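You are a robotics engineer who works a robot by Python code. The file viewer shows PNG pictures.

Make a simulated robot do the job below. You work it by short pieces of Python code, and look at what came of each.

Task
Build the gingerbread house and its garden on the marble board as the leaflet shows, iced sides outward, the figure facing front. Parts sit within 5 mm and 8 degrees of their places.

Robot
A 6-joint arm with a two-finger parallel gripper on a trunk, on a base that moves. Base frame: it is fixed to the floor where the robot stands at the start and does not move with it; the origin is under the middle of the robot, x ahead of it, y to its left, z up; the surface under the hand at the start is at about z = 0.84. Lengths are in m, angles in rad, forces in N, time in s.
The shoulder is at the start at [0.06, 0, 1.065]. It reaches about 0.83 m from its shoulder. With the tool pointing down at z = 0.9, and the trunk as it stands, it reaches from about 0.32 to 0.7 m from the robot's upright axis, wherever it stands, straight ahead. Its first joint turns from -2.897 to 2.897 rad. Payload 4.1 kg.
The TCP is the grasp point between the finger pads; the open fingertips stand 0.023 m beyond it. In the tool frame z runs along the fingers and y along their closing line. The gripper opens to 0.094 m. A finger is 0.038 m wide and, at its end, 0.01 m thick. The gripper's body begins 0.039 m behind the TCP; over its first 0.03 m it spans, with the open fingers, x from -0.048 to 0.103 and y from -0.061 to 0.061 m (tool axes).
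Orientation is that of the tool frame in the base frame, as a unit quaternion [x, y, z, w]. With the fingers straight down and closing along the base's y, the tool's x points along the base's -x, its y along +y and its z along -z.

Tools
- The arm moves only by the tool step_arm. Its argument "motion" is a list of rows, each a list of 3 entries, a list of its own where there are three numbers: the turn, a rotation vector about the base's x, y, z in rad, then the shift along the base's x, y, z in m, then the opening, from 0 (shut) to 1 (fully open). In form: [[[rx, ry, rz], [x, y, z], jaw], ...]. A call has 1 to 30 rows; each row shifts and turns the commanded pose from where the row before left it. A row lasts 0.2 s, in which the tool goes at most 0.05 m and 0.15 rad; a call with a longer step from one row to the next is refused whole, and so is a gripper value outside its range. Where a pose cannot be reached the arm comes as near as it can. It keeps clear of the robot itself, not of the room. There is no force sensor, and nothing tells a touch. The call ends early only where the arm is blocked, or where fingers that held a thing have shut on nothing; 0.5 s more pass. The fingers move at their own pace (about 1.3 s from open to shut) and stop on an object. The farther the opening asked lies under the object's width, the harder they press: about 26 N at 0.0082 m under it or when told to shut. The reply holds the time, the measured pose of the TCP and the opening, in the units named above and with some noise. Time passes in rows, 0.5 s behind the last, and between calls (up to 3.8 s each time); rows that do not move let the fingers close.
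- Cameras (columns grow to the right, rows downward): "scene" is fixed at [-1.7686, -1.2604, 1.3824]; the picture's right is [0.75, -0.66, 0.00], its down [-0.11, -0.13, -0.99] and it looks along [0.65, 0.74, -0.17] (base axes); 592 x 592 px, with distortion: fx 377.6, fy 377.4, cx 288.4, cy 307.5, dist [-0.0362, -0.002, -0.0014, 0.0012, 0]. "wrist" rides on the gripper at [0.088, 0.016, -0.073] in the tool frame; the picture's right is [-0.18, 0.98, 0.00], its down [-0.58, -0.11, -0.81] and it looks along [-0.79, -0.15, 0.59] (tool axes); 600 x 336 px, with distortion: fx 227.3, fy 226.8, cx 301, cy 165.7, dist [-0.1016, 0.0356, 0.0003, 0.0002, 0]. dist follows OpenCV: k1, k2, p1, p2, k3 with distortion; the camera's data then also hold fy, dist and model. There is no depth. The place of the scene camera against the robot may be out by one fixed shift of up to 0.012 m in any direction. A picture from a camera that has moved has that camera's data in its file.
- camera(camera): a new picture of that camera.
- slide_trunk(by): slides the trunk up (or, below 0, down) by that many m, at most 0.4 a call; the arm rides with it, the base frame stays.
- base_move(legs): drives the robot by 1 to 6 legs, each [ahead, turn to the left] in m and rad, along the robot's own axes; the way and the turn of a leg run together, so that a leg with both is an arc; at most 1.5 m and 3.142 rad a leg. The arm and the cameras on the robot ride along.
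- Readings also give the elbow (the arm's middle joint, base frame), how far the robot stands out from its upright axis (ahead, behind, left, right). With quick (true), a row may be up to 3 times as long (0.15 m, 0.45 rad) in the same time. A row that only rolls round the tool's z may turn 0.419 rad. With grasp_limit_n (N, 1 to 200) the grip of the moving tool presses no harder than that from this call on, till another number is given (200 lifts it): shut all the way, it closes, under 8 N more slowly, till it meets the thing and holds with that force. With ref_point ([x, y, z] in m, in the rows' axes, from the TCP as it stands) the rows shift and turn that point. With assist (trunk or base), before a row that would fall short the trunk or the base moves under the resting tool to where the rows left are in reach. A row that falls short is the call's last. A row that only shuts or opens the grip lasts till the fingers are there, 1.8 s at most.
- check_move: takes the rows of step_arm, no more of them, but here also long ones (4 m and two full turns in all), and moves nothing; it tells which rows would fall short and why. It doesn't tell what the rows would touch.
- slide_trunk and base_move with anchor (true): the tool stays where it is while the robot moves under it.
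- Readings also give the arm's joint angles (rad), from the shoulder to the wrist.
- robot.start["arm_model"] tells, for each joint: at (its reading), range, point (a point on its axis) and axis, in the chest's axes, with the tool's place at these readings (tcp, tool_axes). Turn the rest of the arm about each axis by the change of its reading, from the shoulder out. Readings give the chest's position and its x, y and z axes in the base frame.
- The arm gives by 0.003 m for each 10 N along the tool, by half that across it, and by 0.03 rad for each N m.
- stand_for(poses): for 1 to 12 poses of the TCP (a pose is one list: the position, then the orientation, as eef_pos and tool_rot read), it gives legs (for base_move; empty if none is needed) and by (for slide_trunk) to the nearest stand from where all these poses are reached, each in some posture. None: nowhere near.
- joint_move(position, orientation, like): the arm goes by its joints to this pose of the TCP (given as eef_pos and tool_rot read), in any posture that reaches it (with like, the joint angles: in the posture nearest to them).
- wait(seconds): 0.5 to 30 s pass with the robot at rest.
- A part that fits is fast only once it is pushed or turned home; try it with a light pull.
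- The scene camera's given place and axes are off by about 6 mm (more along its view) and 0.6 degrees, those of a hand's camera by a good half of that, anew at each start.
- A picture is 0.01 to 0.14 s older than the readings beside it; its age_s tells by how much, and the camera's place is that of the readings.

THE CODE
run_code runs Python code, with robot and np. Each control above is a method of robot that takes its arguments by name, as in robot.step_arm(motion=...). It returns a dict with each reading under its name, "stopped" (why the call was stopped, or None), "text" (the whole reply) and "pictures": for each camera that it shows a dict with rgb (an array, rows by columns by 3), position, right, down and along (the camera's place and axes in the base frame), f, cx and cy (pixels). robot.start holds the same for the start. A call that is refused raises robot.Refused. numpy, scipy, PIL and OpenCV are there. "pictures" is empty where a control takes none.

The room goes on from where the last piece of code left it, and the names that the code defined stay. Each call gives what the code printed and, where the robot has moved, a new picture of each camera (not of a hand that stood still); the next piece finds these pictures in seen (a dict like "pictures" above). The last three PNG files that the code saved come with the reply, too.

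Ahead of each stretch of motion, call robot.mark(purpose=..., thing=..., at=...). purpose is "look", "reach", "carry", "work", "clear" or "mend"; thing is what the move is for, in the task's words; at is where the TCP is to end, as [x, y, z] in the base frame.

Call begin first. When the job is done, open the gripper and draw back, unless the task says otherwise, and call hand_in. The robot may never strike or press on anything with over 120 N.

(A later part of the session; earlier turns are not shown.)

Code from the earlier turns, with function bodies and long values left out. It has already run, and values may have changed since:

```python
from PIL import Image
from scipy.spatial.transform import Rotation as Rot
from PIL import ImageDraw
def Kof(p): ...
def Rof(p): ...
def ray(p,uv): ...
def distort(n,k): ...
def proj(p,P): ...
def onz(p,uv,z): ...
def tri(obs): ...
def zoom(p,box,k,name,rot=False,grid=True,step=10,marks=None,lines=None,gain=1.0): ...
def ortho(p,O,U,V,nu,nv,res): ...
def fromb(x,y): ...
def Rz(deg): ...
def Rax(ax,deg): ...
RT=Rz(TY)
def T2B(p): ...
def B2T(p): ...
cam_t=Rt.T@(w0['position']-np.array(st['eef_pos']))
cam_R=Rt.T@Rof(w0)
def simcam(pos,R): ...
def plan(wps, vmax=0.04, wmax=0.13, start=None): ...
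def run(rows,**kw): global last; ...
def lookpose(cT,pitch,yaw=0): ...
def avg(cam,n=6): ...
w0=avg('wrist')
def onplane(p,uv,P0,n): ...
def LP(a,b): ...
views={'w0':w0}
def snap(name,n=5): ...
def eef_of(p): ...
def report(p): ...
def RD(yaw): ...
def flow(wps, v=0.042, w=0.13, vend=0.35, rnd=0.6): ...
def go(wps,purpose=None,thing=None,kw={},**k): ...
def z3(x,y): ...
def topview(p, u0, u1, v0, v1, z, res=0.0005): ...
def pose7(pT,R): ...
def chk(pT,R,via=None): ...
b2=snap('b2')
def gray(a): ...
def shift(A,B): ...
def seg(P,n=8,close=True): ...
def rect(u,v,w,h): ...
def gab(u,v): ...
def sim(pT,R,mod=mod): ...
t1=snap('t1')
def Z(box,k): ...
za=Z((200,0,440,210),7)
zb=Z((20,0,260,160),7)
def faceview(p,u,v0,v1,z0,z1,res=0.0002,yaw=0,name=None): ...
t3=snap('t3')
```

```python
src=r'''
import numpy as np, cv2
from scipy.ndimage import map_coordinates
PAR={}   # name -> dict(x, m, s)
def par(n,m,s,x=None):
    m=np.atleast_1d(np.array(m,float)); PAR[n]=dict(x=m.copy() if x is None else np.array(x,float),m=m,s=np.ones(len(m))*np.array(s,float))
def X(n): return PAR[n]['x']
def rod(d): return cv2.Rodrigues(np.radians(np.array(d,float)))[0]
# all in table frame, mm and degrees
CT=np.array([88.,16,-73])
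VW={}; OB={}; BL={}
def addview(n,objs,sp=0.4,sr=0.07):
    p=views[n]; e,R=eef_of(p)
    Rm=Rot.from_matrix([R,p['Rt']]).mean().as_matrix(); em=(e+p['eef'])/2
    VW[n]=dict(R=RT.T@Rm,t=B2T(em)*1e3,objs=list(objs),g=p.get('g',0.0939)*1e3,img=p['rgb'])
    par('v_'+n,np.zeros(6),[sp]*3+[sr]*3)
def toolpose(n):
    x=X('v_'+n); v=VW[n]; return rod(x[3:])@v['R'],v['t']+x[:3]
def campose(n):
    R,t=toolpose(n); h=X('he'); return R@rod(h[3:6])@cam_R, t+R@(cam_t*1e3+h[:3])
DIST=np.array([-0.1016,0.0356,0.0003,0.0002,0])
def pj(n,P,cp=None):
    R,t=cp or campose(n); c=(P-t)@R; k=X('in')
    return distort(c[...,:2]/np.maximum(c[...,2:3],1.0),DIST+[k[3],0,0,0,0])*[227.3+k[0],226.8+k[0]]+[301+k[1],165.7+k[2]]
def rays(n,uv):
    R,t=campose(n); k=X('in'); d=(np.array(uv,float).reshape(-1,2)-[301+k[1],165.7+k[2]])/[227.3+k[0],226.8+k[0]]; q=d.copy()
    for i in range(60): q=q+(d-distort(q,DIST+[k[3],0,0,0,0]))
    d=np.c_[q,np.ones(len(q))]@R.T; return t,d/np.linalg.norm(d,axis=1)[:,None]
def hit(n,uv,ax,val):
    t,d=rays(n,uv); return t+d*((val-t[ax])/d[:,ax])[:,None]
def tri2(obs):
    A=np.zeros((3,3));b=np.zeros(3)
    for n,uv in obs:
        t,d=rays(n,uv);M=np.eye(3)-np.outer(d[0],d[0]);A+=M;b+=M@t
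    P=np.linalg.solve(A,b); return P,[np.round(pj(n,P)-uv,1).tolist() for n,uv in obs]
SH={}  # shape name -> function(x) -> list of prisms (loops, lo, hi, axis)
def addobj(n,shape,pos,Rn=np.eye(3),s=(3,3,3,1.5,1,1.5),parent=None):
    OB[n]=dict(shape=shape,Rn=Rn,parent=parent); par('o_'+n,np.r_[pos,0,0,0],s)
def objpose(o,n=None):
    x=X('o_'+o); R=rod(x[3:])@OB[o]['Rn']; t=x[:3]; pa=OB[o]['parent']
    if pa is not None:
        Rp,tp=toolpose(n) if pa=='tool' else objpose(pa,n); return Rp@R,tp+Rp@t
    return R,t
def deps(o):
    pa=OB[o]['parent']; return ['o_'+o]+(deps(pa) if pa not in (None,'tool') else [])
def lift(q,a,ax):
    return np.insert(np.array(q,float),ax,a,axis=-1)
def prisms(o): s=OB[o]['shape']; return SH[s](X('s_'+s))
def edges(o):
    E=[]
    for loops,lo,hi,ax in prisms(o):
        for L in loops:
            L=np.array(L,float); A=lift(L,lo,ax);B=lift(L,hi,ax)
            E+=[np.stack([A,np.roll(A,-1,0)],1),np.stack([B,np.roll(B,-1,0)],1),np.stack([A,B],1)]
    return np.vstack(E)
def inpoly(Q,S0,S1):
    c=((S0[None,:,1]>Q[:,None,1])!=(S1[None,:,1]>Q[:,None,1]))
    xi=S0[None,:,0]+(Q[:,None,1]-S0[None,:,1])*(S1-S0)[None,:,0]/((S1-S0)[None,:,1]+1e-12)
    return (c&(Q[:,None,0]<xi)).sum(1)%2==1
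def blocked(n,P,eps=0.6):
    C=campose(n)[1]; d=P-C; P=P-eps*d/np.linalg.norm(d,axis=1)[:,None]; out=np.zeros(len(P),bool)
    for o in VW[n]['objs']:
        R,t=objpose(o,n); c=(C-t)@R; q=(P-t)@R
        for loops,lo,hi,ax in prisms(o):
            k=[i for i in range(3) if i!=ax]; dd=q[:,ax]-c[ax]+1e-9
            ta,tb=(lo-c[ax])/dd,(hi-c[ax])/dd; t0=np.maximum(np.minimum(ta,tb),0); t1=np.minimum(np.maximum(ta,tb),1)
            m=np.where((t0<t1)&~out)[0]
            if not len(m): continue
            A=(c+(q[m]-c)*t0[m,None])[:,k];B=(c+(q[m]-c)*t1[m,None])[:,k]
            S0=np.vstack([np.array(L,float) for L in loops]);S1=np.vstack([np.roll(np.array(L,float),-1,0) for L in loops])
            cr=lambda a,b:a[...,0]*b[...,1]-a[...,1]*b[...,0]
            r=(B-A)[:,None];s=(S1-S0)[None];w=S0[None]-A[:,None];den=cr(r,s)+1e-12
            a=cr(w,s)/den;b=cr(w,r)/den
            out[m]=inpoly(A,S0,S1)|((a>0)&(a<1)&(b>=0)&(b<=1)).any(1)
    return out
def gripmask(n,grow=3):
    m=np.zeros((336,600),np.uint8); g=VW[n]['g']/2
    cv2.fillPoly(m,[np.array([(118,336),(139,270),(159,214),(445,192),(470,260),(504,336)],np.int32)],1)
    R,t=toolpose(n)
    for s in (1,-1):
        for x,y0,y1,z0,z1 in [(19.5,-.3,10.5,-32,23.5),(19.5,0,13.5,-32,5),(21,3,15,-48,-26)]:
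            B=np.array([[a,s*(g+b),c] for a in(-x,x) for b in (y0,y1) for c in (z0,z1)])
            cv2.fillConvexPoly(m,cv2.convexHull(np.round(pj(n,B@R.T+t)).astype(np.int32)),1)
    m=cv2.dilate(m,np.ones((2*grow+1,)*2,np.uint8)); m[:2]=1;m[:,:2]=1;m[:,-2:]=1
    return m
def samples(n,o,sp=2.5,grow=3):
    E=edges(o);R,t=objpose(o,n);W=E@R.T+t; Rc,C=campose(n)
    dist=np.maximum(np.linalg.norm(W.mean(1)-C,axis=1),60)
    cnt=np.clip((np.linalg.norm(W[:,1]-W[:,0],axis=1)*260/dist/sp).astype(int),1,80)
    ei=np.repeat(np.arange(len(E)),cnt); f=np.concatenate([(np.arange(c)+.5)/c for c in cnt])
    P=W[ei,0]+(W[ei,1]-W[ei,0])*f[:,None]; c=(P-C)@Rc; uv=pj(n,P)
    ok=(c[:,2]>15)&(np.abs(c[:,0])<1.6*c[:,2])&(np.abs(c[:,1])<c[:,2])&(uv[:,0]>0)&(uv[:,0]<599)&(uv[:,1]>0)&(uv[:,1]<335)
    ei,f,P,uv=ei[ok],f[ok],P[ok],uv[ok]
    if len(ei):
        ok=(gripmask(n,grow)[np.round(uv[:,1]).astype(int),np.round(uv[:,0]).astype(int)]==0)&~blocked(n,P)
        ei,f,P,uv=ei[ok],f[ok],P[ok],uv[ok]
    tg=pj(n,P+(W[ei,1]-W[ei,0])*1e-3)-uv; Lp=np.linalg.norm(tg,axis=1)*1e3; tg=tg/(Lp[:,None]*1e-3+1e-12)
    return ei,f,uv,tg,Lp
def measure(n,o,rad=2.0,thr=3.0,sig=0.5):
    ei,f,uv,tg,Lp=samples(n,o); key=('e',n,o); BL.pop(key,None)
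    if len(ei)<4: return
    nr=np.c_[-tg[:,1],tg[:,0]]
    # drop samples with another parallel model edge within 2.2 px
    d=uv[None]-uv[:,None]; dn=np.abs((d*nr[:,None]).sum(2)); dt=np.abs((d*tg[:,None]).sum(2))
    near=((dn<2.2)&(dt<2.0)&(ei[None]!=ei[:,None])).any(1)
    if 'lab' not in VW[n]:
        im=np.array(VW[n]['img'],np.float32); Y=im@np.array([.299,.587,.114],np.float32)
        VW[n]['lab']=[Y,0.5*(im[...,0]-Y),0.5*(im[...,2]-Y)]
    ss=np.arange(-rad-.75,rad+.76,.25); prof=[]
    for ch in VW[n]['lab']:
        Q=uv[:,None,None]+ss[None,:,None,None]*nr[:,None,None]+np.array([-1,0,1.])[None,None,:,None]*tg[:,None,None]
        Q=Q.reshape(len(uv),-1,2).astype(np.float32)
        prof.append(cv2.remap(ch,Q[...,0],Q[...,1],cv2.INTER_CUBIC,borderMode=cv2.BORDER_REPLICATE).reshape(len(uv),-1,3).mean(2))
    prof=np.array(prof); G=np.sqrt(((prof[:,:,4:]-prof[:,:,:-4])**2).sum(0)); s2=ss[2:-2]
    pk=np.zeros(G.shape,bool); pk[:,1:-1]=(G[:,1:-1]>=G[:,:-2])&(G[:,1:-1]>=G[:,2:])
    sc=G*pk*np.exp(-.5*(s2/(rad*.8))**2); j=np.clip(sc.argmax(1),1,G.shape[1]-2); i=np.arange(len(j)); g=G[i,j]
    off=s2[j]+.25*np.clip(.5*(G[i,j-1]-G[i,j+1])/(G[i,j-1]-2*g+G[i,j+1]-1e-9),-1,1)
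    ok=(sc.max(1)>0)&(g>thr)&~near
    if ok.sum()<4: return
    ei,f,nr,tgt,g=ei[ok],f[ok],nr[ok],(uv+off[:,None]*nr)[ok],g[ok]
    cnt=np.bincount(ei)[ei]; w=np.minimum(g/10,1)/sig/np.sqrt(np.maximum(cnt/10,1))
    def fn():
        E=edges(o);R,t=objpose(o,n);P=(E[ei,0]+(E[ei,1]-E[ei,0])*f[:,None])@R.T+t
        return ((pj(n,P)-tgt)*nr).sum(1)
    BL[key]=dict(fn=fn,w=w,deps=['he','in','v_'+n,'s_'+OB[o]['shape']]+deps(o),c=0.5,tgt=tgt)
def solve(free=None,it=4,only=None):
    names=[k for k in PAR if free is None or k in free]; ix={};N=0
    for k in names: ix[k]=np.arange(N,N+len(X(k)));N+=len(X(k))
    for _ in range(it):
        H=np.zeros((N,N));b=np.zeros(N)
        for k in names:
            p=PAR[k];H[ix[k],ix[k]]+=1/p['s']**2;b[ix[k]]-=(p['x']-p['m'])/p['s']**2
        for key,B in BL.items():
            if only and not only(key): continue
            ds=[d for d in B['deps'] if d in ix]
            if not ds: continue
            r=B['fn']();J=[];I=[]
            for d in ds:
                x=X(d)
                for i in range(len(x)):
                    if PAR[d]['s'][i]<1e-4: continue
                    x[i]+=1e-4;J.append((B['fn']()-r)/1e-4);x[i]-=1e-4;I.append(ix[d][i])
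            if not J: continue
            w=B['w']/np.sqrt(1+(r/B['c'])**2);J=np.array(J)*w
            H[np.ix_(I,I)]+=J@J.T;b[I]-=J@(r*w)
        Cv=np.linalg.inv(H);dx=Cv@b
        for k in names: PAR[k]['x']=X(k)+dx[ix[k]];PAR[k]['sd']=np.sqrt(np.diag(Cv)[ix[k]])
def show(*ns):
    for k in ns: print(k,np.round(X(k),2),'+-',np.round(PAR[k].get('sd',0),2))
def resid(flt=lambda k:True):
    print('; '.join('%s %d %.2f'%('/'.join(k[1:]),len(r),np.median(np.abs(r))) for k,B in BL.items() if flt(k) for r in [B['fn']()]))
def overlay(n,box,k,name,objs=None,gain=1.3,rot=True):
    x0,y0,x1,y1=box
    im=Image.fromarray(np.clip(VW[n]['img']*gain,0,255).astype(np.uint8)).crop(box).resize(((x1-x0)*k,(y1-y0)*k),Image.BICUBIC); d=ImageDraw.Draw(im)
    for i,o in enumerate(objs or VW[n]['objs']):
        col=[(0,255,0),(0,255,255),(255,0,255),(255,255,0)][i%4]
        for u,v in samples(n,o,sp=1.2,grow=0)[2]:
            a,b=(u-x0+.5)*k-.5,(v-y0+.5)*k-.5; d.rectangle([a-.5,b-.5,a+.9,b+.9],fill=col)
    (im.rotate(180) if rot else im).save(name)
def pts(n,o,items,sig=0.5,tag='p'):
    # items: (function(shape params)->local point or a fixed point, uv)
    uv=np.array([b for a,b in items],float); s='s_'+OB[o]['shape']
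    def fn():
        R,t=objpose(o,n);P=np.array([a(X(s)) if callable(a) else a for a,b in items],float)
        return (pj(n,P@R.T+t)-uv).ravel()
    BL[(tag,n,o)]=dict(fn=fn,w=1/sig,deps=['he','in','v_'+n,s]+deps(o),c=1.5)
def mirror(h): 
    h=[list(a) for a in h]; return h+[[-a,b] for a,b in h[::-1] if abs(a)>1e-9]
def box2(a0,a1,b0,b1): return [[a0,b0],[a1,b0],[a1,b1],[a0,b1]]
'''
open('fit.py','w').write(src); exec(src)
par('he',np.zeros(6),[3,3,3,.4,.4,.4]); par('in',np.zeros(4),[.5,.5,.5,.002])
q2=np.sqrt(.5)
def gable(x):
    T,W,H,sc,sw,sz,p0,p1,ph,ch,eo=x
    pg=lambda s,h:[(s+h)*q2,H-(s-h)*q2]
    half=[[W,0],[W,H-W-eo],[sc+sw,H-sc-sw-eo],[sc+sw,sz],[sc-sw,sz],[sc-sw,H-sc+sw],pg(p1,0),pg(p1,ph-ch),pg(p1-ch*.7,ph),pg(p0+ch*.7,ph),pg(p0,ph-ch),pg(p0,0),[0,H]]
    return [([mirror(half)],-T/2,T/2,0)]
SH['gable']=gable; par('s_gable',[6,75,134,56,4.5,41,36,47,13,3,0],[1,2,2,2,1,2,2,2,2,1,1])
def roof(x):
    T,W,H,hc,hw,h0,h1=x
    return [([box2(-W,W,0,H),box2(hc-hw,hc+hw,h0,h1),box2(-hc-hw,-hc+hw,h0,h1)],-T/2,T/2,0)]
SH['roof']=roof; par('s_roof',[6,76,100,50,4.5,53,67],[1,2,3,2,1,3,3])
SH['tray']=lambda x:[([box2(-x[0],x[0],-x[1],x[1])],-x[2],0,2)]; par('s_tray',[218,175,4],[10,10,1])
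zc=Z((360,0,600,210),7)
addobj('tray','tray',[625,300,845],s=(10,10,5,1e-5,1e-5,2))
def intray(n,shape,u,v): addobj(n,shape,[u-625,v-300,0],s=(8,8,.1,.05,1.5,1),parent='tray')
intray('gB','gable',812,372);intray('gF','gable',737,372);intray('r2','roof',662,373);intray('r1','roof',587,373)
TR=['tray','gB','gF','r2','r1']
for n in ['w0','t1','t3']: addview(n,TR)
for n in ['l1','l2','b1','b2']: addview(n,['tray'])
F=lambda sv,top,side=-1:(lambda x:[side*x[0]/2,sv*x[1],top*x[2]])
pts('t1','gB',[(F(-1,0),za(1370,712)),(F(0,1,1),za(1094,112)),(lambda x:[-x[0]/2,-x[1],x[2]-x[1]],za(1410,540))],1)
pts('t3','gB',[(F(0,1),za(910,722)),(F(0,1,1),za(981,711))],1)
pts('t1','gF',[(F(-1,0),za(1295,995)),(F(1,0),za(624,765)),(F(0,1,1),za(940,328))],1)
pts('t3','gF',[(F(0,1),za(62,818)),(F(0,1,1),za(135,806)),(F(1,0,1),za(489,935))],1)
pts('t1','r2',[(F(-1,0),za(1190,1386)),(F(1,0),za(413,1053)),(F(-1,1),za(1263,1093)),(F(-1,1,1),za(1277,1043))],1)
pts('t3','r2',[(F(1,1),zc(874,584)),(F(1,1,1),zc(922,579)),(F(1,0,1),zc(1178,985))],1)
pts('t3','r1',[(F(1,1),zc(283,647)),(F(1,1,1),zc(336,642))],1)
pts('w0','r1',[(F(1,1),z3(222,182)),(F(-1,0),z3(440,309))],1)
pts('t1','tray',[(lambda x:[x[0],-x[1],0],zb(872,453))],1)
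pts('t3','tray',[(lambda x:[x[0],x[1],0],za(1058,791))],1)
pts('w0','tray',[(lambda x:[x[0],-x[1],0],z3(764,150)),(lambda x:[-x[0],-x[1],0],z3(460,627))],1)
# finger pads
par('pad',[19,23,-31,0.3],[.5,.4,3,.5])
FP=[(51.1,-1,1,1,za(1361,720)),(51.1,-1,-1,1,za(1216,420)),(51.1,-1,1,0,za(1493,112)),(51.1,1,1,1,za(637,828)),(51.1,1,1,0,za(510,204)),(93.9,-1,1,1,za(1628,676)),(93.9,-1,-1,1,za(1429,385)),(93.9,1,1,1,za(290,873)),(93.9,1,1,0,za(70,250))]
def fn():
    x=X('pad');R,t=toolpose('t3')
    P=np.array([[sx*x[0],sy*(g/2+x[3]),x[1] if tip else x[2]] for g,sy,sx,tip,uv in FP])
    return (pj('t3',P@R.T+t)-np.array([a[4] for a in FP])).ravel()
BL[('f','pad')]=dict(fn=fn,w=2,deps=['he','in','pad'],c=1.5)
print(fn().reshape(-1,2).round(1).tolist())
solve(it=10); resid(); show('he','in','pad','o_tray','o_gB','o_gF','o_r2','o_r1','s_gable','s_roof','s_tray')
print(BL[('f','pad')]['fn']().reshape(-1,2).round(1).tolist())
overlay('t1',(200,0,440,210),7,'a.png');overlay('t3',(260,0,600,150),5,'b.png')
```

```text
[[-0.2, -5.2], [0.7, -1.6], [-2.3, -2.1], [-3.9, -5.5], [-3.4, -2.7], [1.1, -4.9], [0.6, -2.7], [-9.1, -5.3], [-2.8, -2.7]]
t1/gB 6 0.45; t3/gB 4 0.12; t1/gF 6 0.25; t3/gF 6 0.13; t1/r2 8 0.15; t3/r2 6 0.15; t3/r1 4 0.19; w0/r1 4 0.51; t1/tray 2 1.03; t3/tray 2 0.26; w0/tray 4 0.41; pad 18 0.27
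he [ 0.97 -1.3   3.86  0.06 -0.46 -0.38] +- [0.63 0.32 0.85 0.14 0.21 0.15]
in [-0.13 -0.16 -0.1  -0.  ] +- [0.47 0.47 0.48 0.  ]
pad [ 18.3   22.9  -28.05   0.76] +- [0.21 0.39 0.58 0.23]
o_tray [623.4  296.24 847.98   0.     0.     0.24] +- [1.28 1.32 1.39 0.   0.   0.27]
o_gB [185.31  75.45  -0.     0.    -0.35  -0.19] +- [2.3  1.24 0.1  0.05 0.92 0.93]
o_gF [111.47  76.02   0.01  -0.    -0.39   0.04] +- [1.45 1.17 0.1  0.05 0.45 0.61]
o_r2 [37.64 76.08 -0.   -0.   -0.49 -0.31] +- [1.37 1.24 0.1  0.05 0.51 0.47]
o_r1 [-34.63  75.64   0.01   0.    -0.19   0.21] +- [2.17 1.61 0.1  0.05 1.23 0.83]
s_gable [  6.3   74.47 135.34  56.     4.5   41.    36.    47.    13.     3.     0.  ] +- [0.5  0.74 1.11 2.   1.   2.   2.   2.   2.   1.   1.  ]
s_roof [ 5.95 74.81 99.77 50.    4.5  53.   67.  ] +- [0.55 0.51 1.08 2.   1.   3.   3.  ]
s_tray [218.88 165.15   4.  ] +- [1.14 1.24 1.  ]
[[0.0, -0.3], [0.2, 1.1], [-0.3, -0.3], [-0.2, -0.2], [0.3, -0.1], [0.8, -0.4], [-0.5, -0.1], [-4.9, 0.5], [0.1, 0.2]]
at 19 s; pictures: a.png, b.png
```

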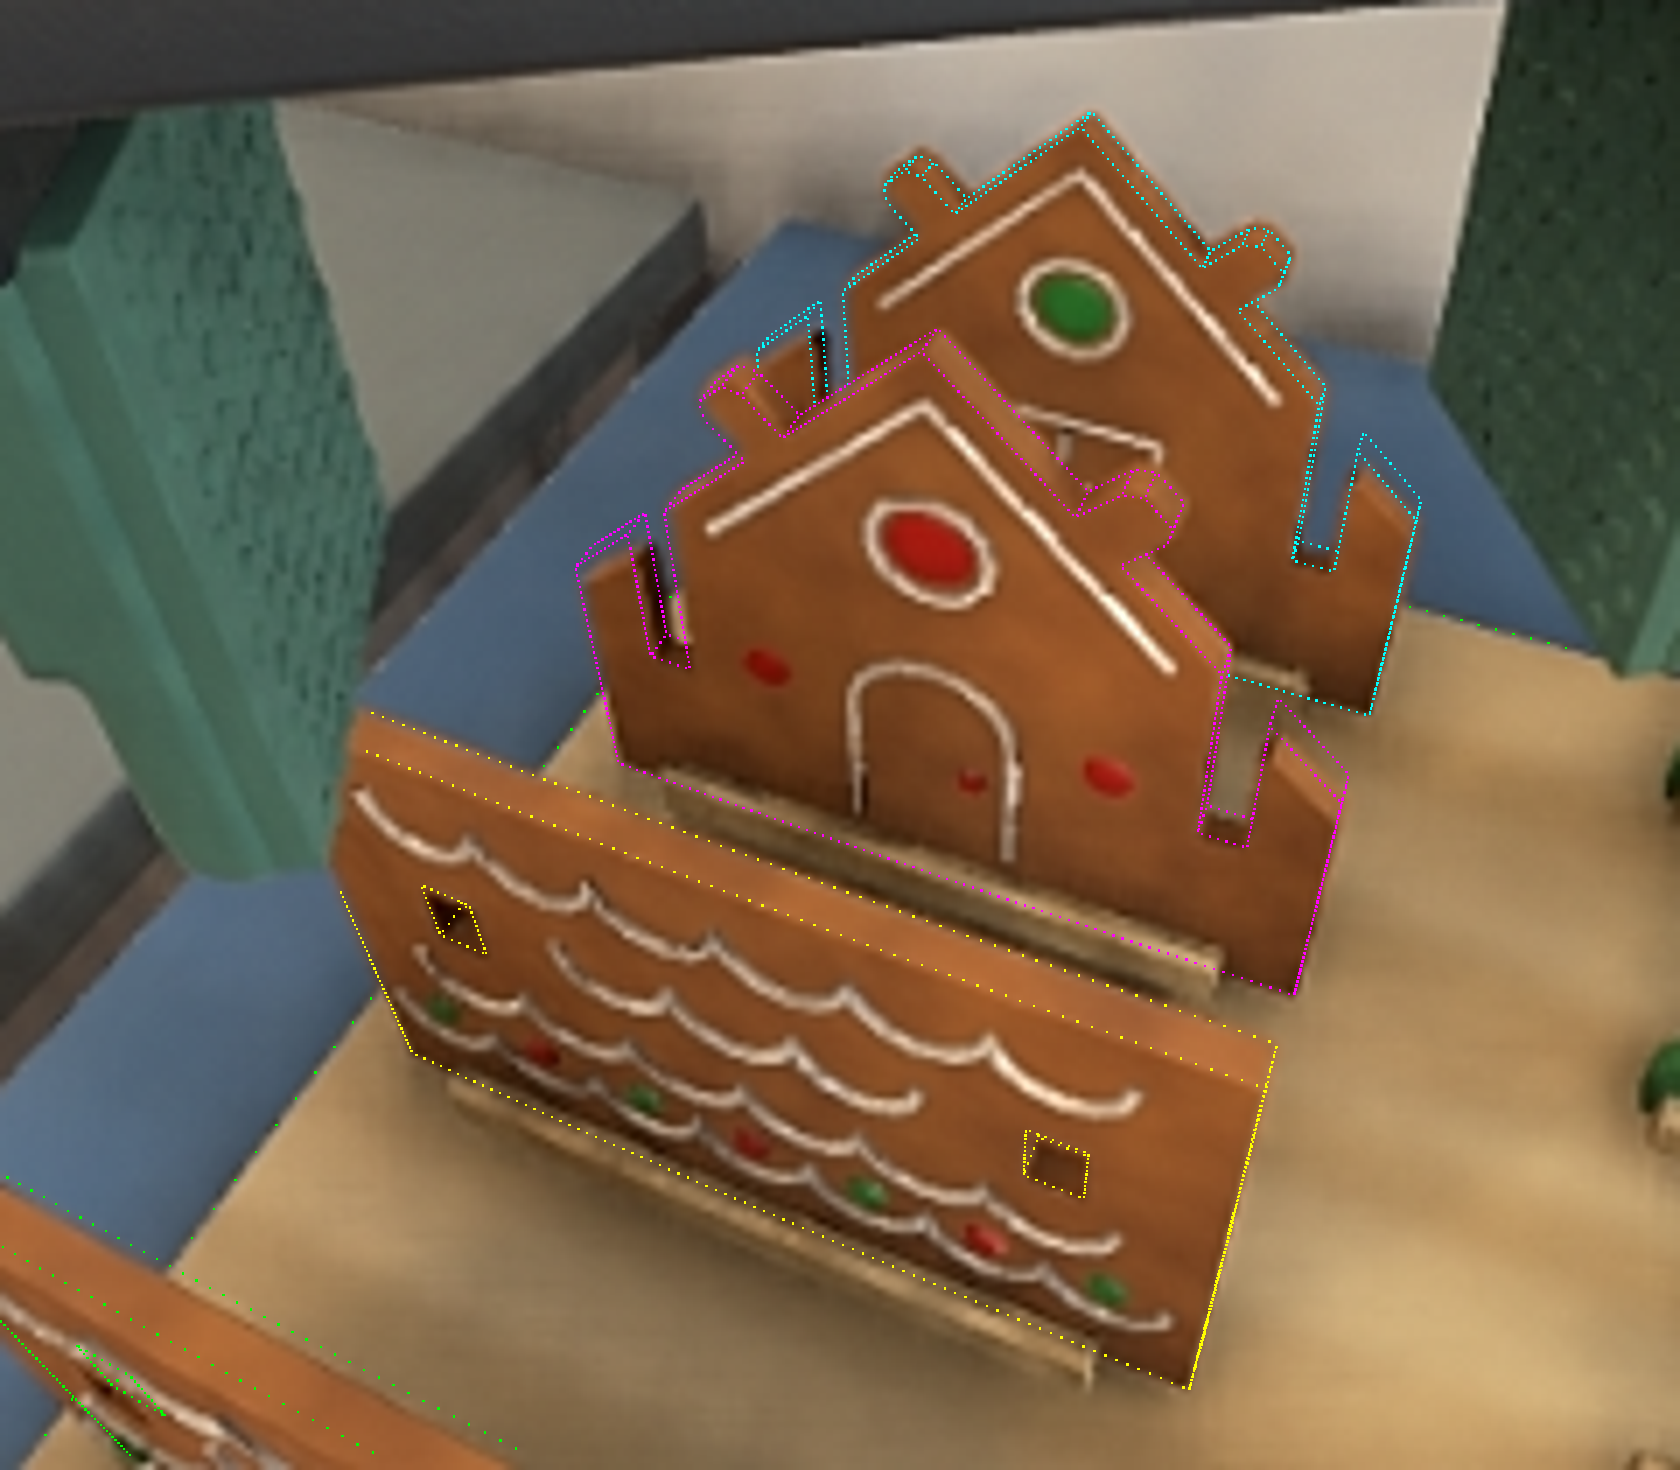

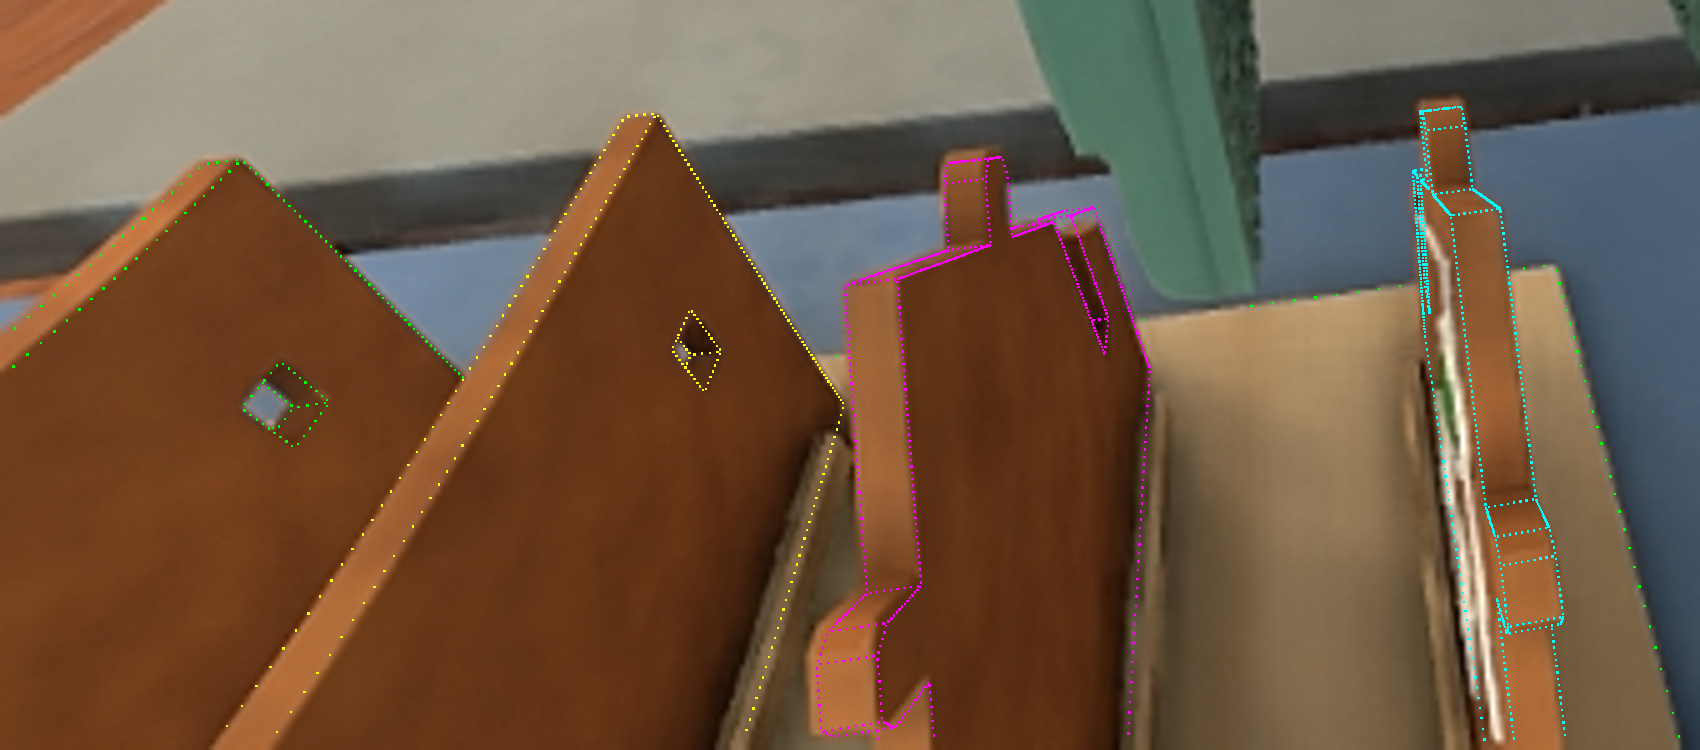

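```python
FP[7]=(93.9,1,1,1,za(326,869))
def gable(x):
    T,W,H,sc,sw,sz,p0,p1,ph,ch,e0,e1,cw=x
    pg=lambda s,h:[(s+h)*q2,H-(s-h)*q2]
    half=[[W,0],[W,e0],[sc+sw,e1],[sc+sw,sz],[sc-sw,sz],[sc-sw,H-sc+sw],pg(p1,0),pg(p1,ph-ch),pg(p1-cw,ph),pg(p0+cw,ph),pg(p0,ph-ch),pg(p0,0),[0,H]]
    return [([mirror(half)],-T/2,T/2,0)]
SH['gable']=gable; par('s_gable',[6,75,135,56,4.5,41,36,47,14,3.5,57,69,2],[1,2,2,2,1,2,2,2,2,1,2,2,1])
_samples=samples
def samples(n,o,sp=2.5,grow=3):
    ei,f,uv,tg,Lp=_samples(n,o,sp,grow)
    E=edges(o); sh=OB[o]['shape']; ok=np.ones(len(ei),bool)
    if sh in('tray','board'): ok=E[ei,:,2].min(1)>-0.1
    elif sh in ('rails',): ok=E[ei,:,2].max(1)>0.1
    elif OB[o]['parent']!='tool' and not OB[o].get('free'): ok=E[ei,:,2].max(1)>0.1
    return ei[ok],f[ok],uv[ok],tg[ok],Lp[ok]
def wall(x):
    T,W,H,sc,sw,sz=x
    return [([mirror([[0,0],[sc-sw,0],[sc-sw,sz],[sc+sw,sz],[sc+sw,0],[W,0],[W,H]])[1:]],-T/2,T/2,0)]
SH['wall']=wall; par('s_wall',[6,75,72,50,4.5,40],[1,3,4,1,1,4])
intray('w1','wall',442,375);intray('w2','wall',516,375)
SH['board']=lambda x:[([box2(-x[0],x[0],-x[1],x[1])],-x[2],0,2)]; par('s_board',[130,170,12],[3,3,1])
addobj('board','board',[523,-150,853],s=(10,10,5,1e-5,1e-5,2)); X('o_board')[5]=-0.4
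for n in ['w0','b1','b2']: VW[n]['objs'].append('board')
VW['w0']['objs']+=['w1','w2']
pts('w0','w2',[(F(1,1,1),z3(137,271)),(F(-1,0),z3(364,389))],1)
pts('w0','w1',[(F(-1,0),z3(264,492))],1)
pts('w0','board',[(lambda x:[x[0],x[1],0],z3(808,304)),(lambda x:[x[0],-x[1],0],z3(1292,380))],1)
pts('b1','board',[(lambda x:[x[0],x[1],0],z3(1003,130))],1)
SH['none']=lambda x:[]; par('s_none',[0],1e-5)
addobj('leaf','none',[770,-195,975],Rn=Rax([0,1,0],-64),s=(20,1e-5,1e-5,1e-5,5,3))
def planeimg(n,o,a0,a1,b0,b1,res):
    R,t=objpose(o,n);A,B=np.meshgrid(np.arange(a0,a1,res),np.arange(b0,b1,res));P=t+A[...,None]*R[:,0]+B[...,None]*R[:,1]
    Rc,C=campose(n);c=(P-C)@Rc
    uv=pj(n,P).astype(np.float32); im=cv2.remap(gray(VW[n]['img']),uv[...,0],uv[...,1],cv2.INTER_CUBIC)
    m=(cv2.remap(gripmask(n),uv[...,0],uv[...,1],cv2.INTER_NEAREST,borderValue=1)==0)&(c[...,2]>15)&(np.abs(c[...,0])<1.6*c[...,2])&(np.abs(c[...,1])<c[...,2])
    k=4;Ps=P[::k,::k]; bl=blocked(n,Ps.reshape(-1,3)).reshape(Ps.shape[:2]).astype(np.uint8)
    bl=cv2.resize(cv2.dilate(bl,np.ones((3,3),np.uint8)),(Ps.shape[1]*k,Ps.shape[0]*k),interpolation=0)[:m.shape[0],:m.shape[1]]
    return im,m&(bl==0)
def texmatch(n1,n2,o,ext,res=0.5,h=24,sr=8,ncc=0.8,sd=2.0):
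    I=[]
    for n in(n1,n2):
        im,m=planeimg(n,o,*ext,res); I.append((cv2.GaussianBlur(im,(0,0),1.5)-cv2.GaussianBlur(im*m,(0,0),8)/(cv2.GaussianBlur(m.astype(np.float32),(0,0),8)+1e-6),m))
    (A,ma),(B,mb)=I;R,t=objpose(o);U1=[];U2=[]
    for y in range(h+sr,A.shape[0]-h-sr,h):
        for x in range(h+sr,A.shape[1]-h-sr,h):
            if not(ma[y-h:y+h+1,x-h:x+h+1].all() and mb[y-h-2:y+h+3,x-h-2:x+h+3].all()): continue
            T=A[y-h:y+h+1,x-h:x+h+1]
            gy,gx=np.gradient(T);ev=np.linalg.eigvalsh([[(gx*gx).mean(),(gx*gy).mean()],[(gx*gy).mean(),(gy*gy).mean()]])
            if T.std()<sd or ev[0]<0.15*ev[1]: continue
            C=cv2.matchTemplate(B[y-h-sr:y+h+sr+1,x-h-sr:x+h+sr+1].astype(np.float32),T.astype(np.float32),cv2.TM_CCOEFF_NORMED);j,i=np.unravel_index(C.argmax(),C.shape)
            if C.max()<ncc or min(i,j)==0 or max(i,j)==2*sr: continue
            dx=i-sr+.5*(C[j,i-1]-C[j,i+1])/(C[j,i-1]-2*C[j,i]+C[j,i+1]);dy=j-sr+.5*(C[j-1,i]-C[j+1,i])/(C[j-1,i]-2*C[j,i]+C[j+1,i])
            w=lambda x,y:t+(ext[0]+x*res)*R[:,0]+(ext[2]+y*res)*R[:,1]
            U1.append(pj(n1,w(x,y)));U2.append(pj(n2,w(x+dx,y+dy)))
    BL.pop(('t',n1,n2,o),None)
    if len(U1)<3: return
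    U1=np.array(U1);U2=np.array(U2)
    def fn():
        R,t=objpose(o);C,d=rays(n1,U1);P=C+d*(((t-C)@R[:,2])/(d@R[:,2]))[:,None]
        return (pj(n2,P)-U2).ravel()
    BL[('t',n1,n2,o)]=dict(fn=fn,w=1/0.3/np.sqrt(max(1,len(U1)/40)),deps=['he','in','v_'+n1,'v_'+n2]+deps(o),c=0.4)
solve(it=5)
print(X('o_board'))
def btop(n,z,res=0.25,ext=(-135,135,-175,175)):
    R,t=objpose('board');B,A=np.meshgrid(np.arange(ext[3],ext[2],-res),np.arange(ext[1],ext[0],-res));P=t+A[...,None]*R[:,0]+B[...,None]*R[:,1]+[0,0,z]
    uv=pj(n,P).astype(np.float32); im=Image.fromarray(cv2.remap(np.clip(VW[n]['img'],0,255).astype(np.uint8),uv[...,0],uv[...,1],cv2.INTER_CUBIC));d=ImageDraw.Draw(im)
    for a in range(int(np.ceil(ext[0]/10))*10,ext[1],10):
        y=(ext[1]-a)/res; d.text((0,y-5),str(a),fill=(255,255,0))
        for b in range(int(np.ceil(ext[2]/10))*10,ext[3],10):
            x=(ext[3]-b)/res; d.rectangle([x-1,y-1,x+1,y+1],fill=(255,0,0)); d.text((x-8,0),str(b),fill=(255,255,0))
    return im
for rad in (3,2):
    for n in VW:
        for o in VW[n]['objs']: measure(n,o,rad)
    solve()
resid(lambda k:k[0]!='p'); show('he','pad','o_tray','o_board','o_gB','s_gable','s_roof','s_wall','s_board')
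btop('b2',10).save('a.png'); zoom(b2,(220,0,430,180),8,'b.png',rot=True); zoom(w0,(160,0,380,125),8,'c.png',rot=True)
```

```text
[ 522.4177 -148.3018  854.1416    0.        0.       -0.0444]
pad 18 0.30; w0/tray 144 0.17; w0/r2 10 0.09; w0/r1 91 0.08; w0/board 157 0.07; w0/w1 81 0.11; w0/w2 82 0.08; t1/tray 64 0.10; t1/gB 53 0.20; t1/gF 84 0.09; t1/r2 147 0.09; t1/r1 110 0.21; t3/tray 37 0.08; t3/gB 97 0.37; t3/gF 129 0.15; t3/r2 134 0.06; t3/r1 58 0.08; l1/tray 44 0.12; b1/tray 68 0.21; b1/board 150 0.09; b2/tray 66 0.21; b2/board 148 0.07
he [ 1.31 -1.51  3.05  0.11 -0.25 -0.51] +- [0.51 0.18 0.62 0.07 0.11 0.09]
pad [ 18.41  22.91 -28.39   0.87] +- [0.19 0.39 0.49 0.19]
o_tray [622.53 296.93 846.7    0.     0.     0.12] +- [0.41 0.47 0.74 0.   0.   0.08]
o_board [ 523.18 -148.14  854.7     0.      0.      0.07] +- [0.41 0.56 0.86 0.   0.   0.11]
o_gB [184.76  74.88  -0.    -0.01   0.06  -0.34] +- [0.45 0.35 0.09 0.05 0.18 0.16]
s_gable [  6.91  74.41 136.56  55.2    4.13  41.01  34.9   46.12  13.73   3.28  56.64  70.03   1.98] +- [0.08 0.25 0.4  0.22 0.2  2.   0.17 0.24 0.28 0.5  0.82 0.75 0.23]
s_roof [  6.6   74.73 100.3   49.91   4.67  52.66  66.79] +- [0.1  0.19 0.4  0.23 0.17 0.56 0.48]
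s_wall [ 6.59 75.43 74.59 49.77  4.03 40.  ] +- [0.19 1.01 1.39 0.88 0.89 4.  ]
s_board [129.17 169.25  12.  ] +- [0.38 0.47 1.  ]
at 19 s; pictures: a.png, b.png, c.png
```

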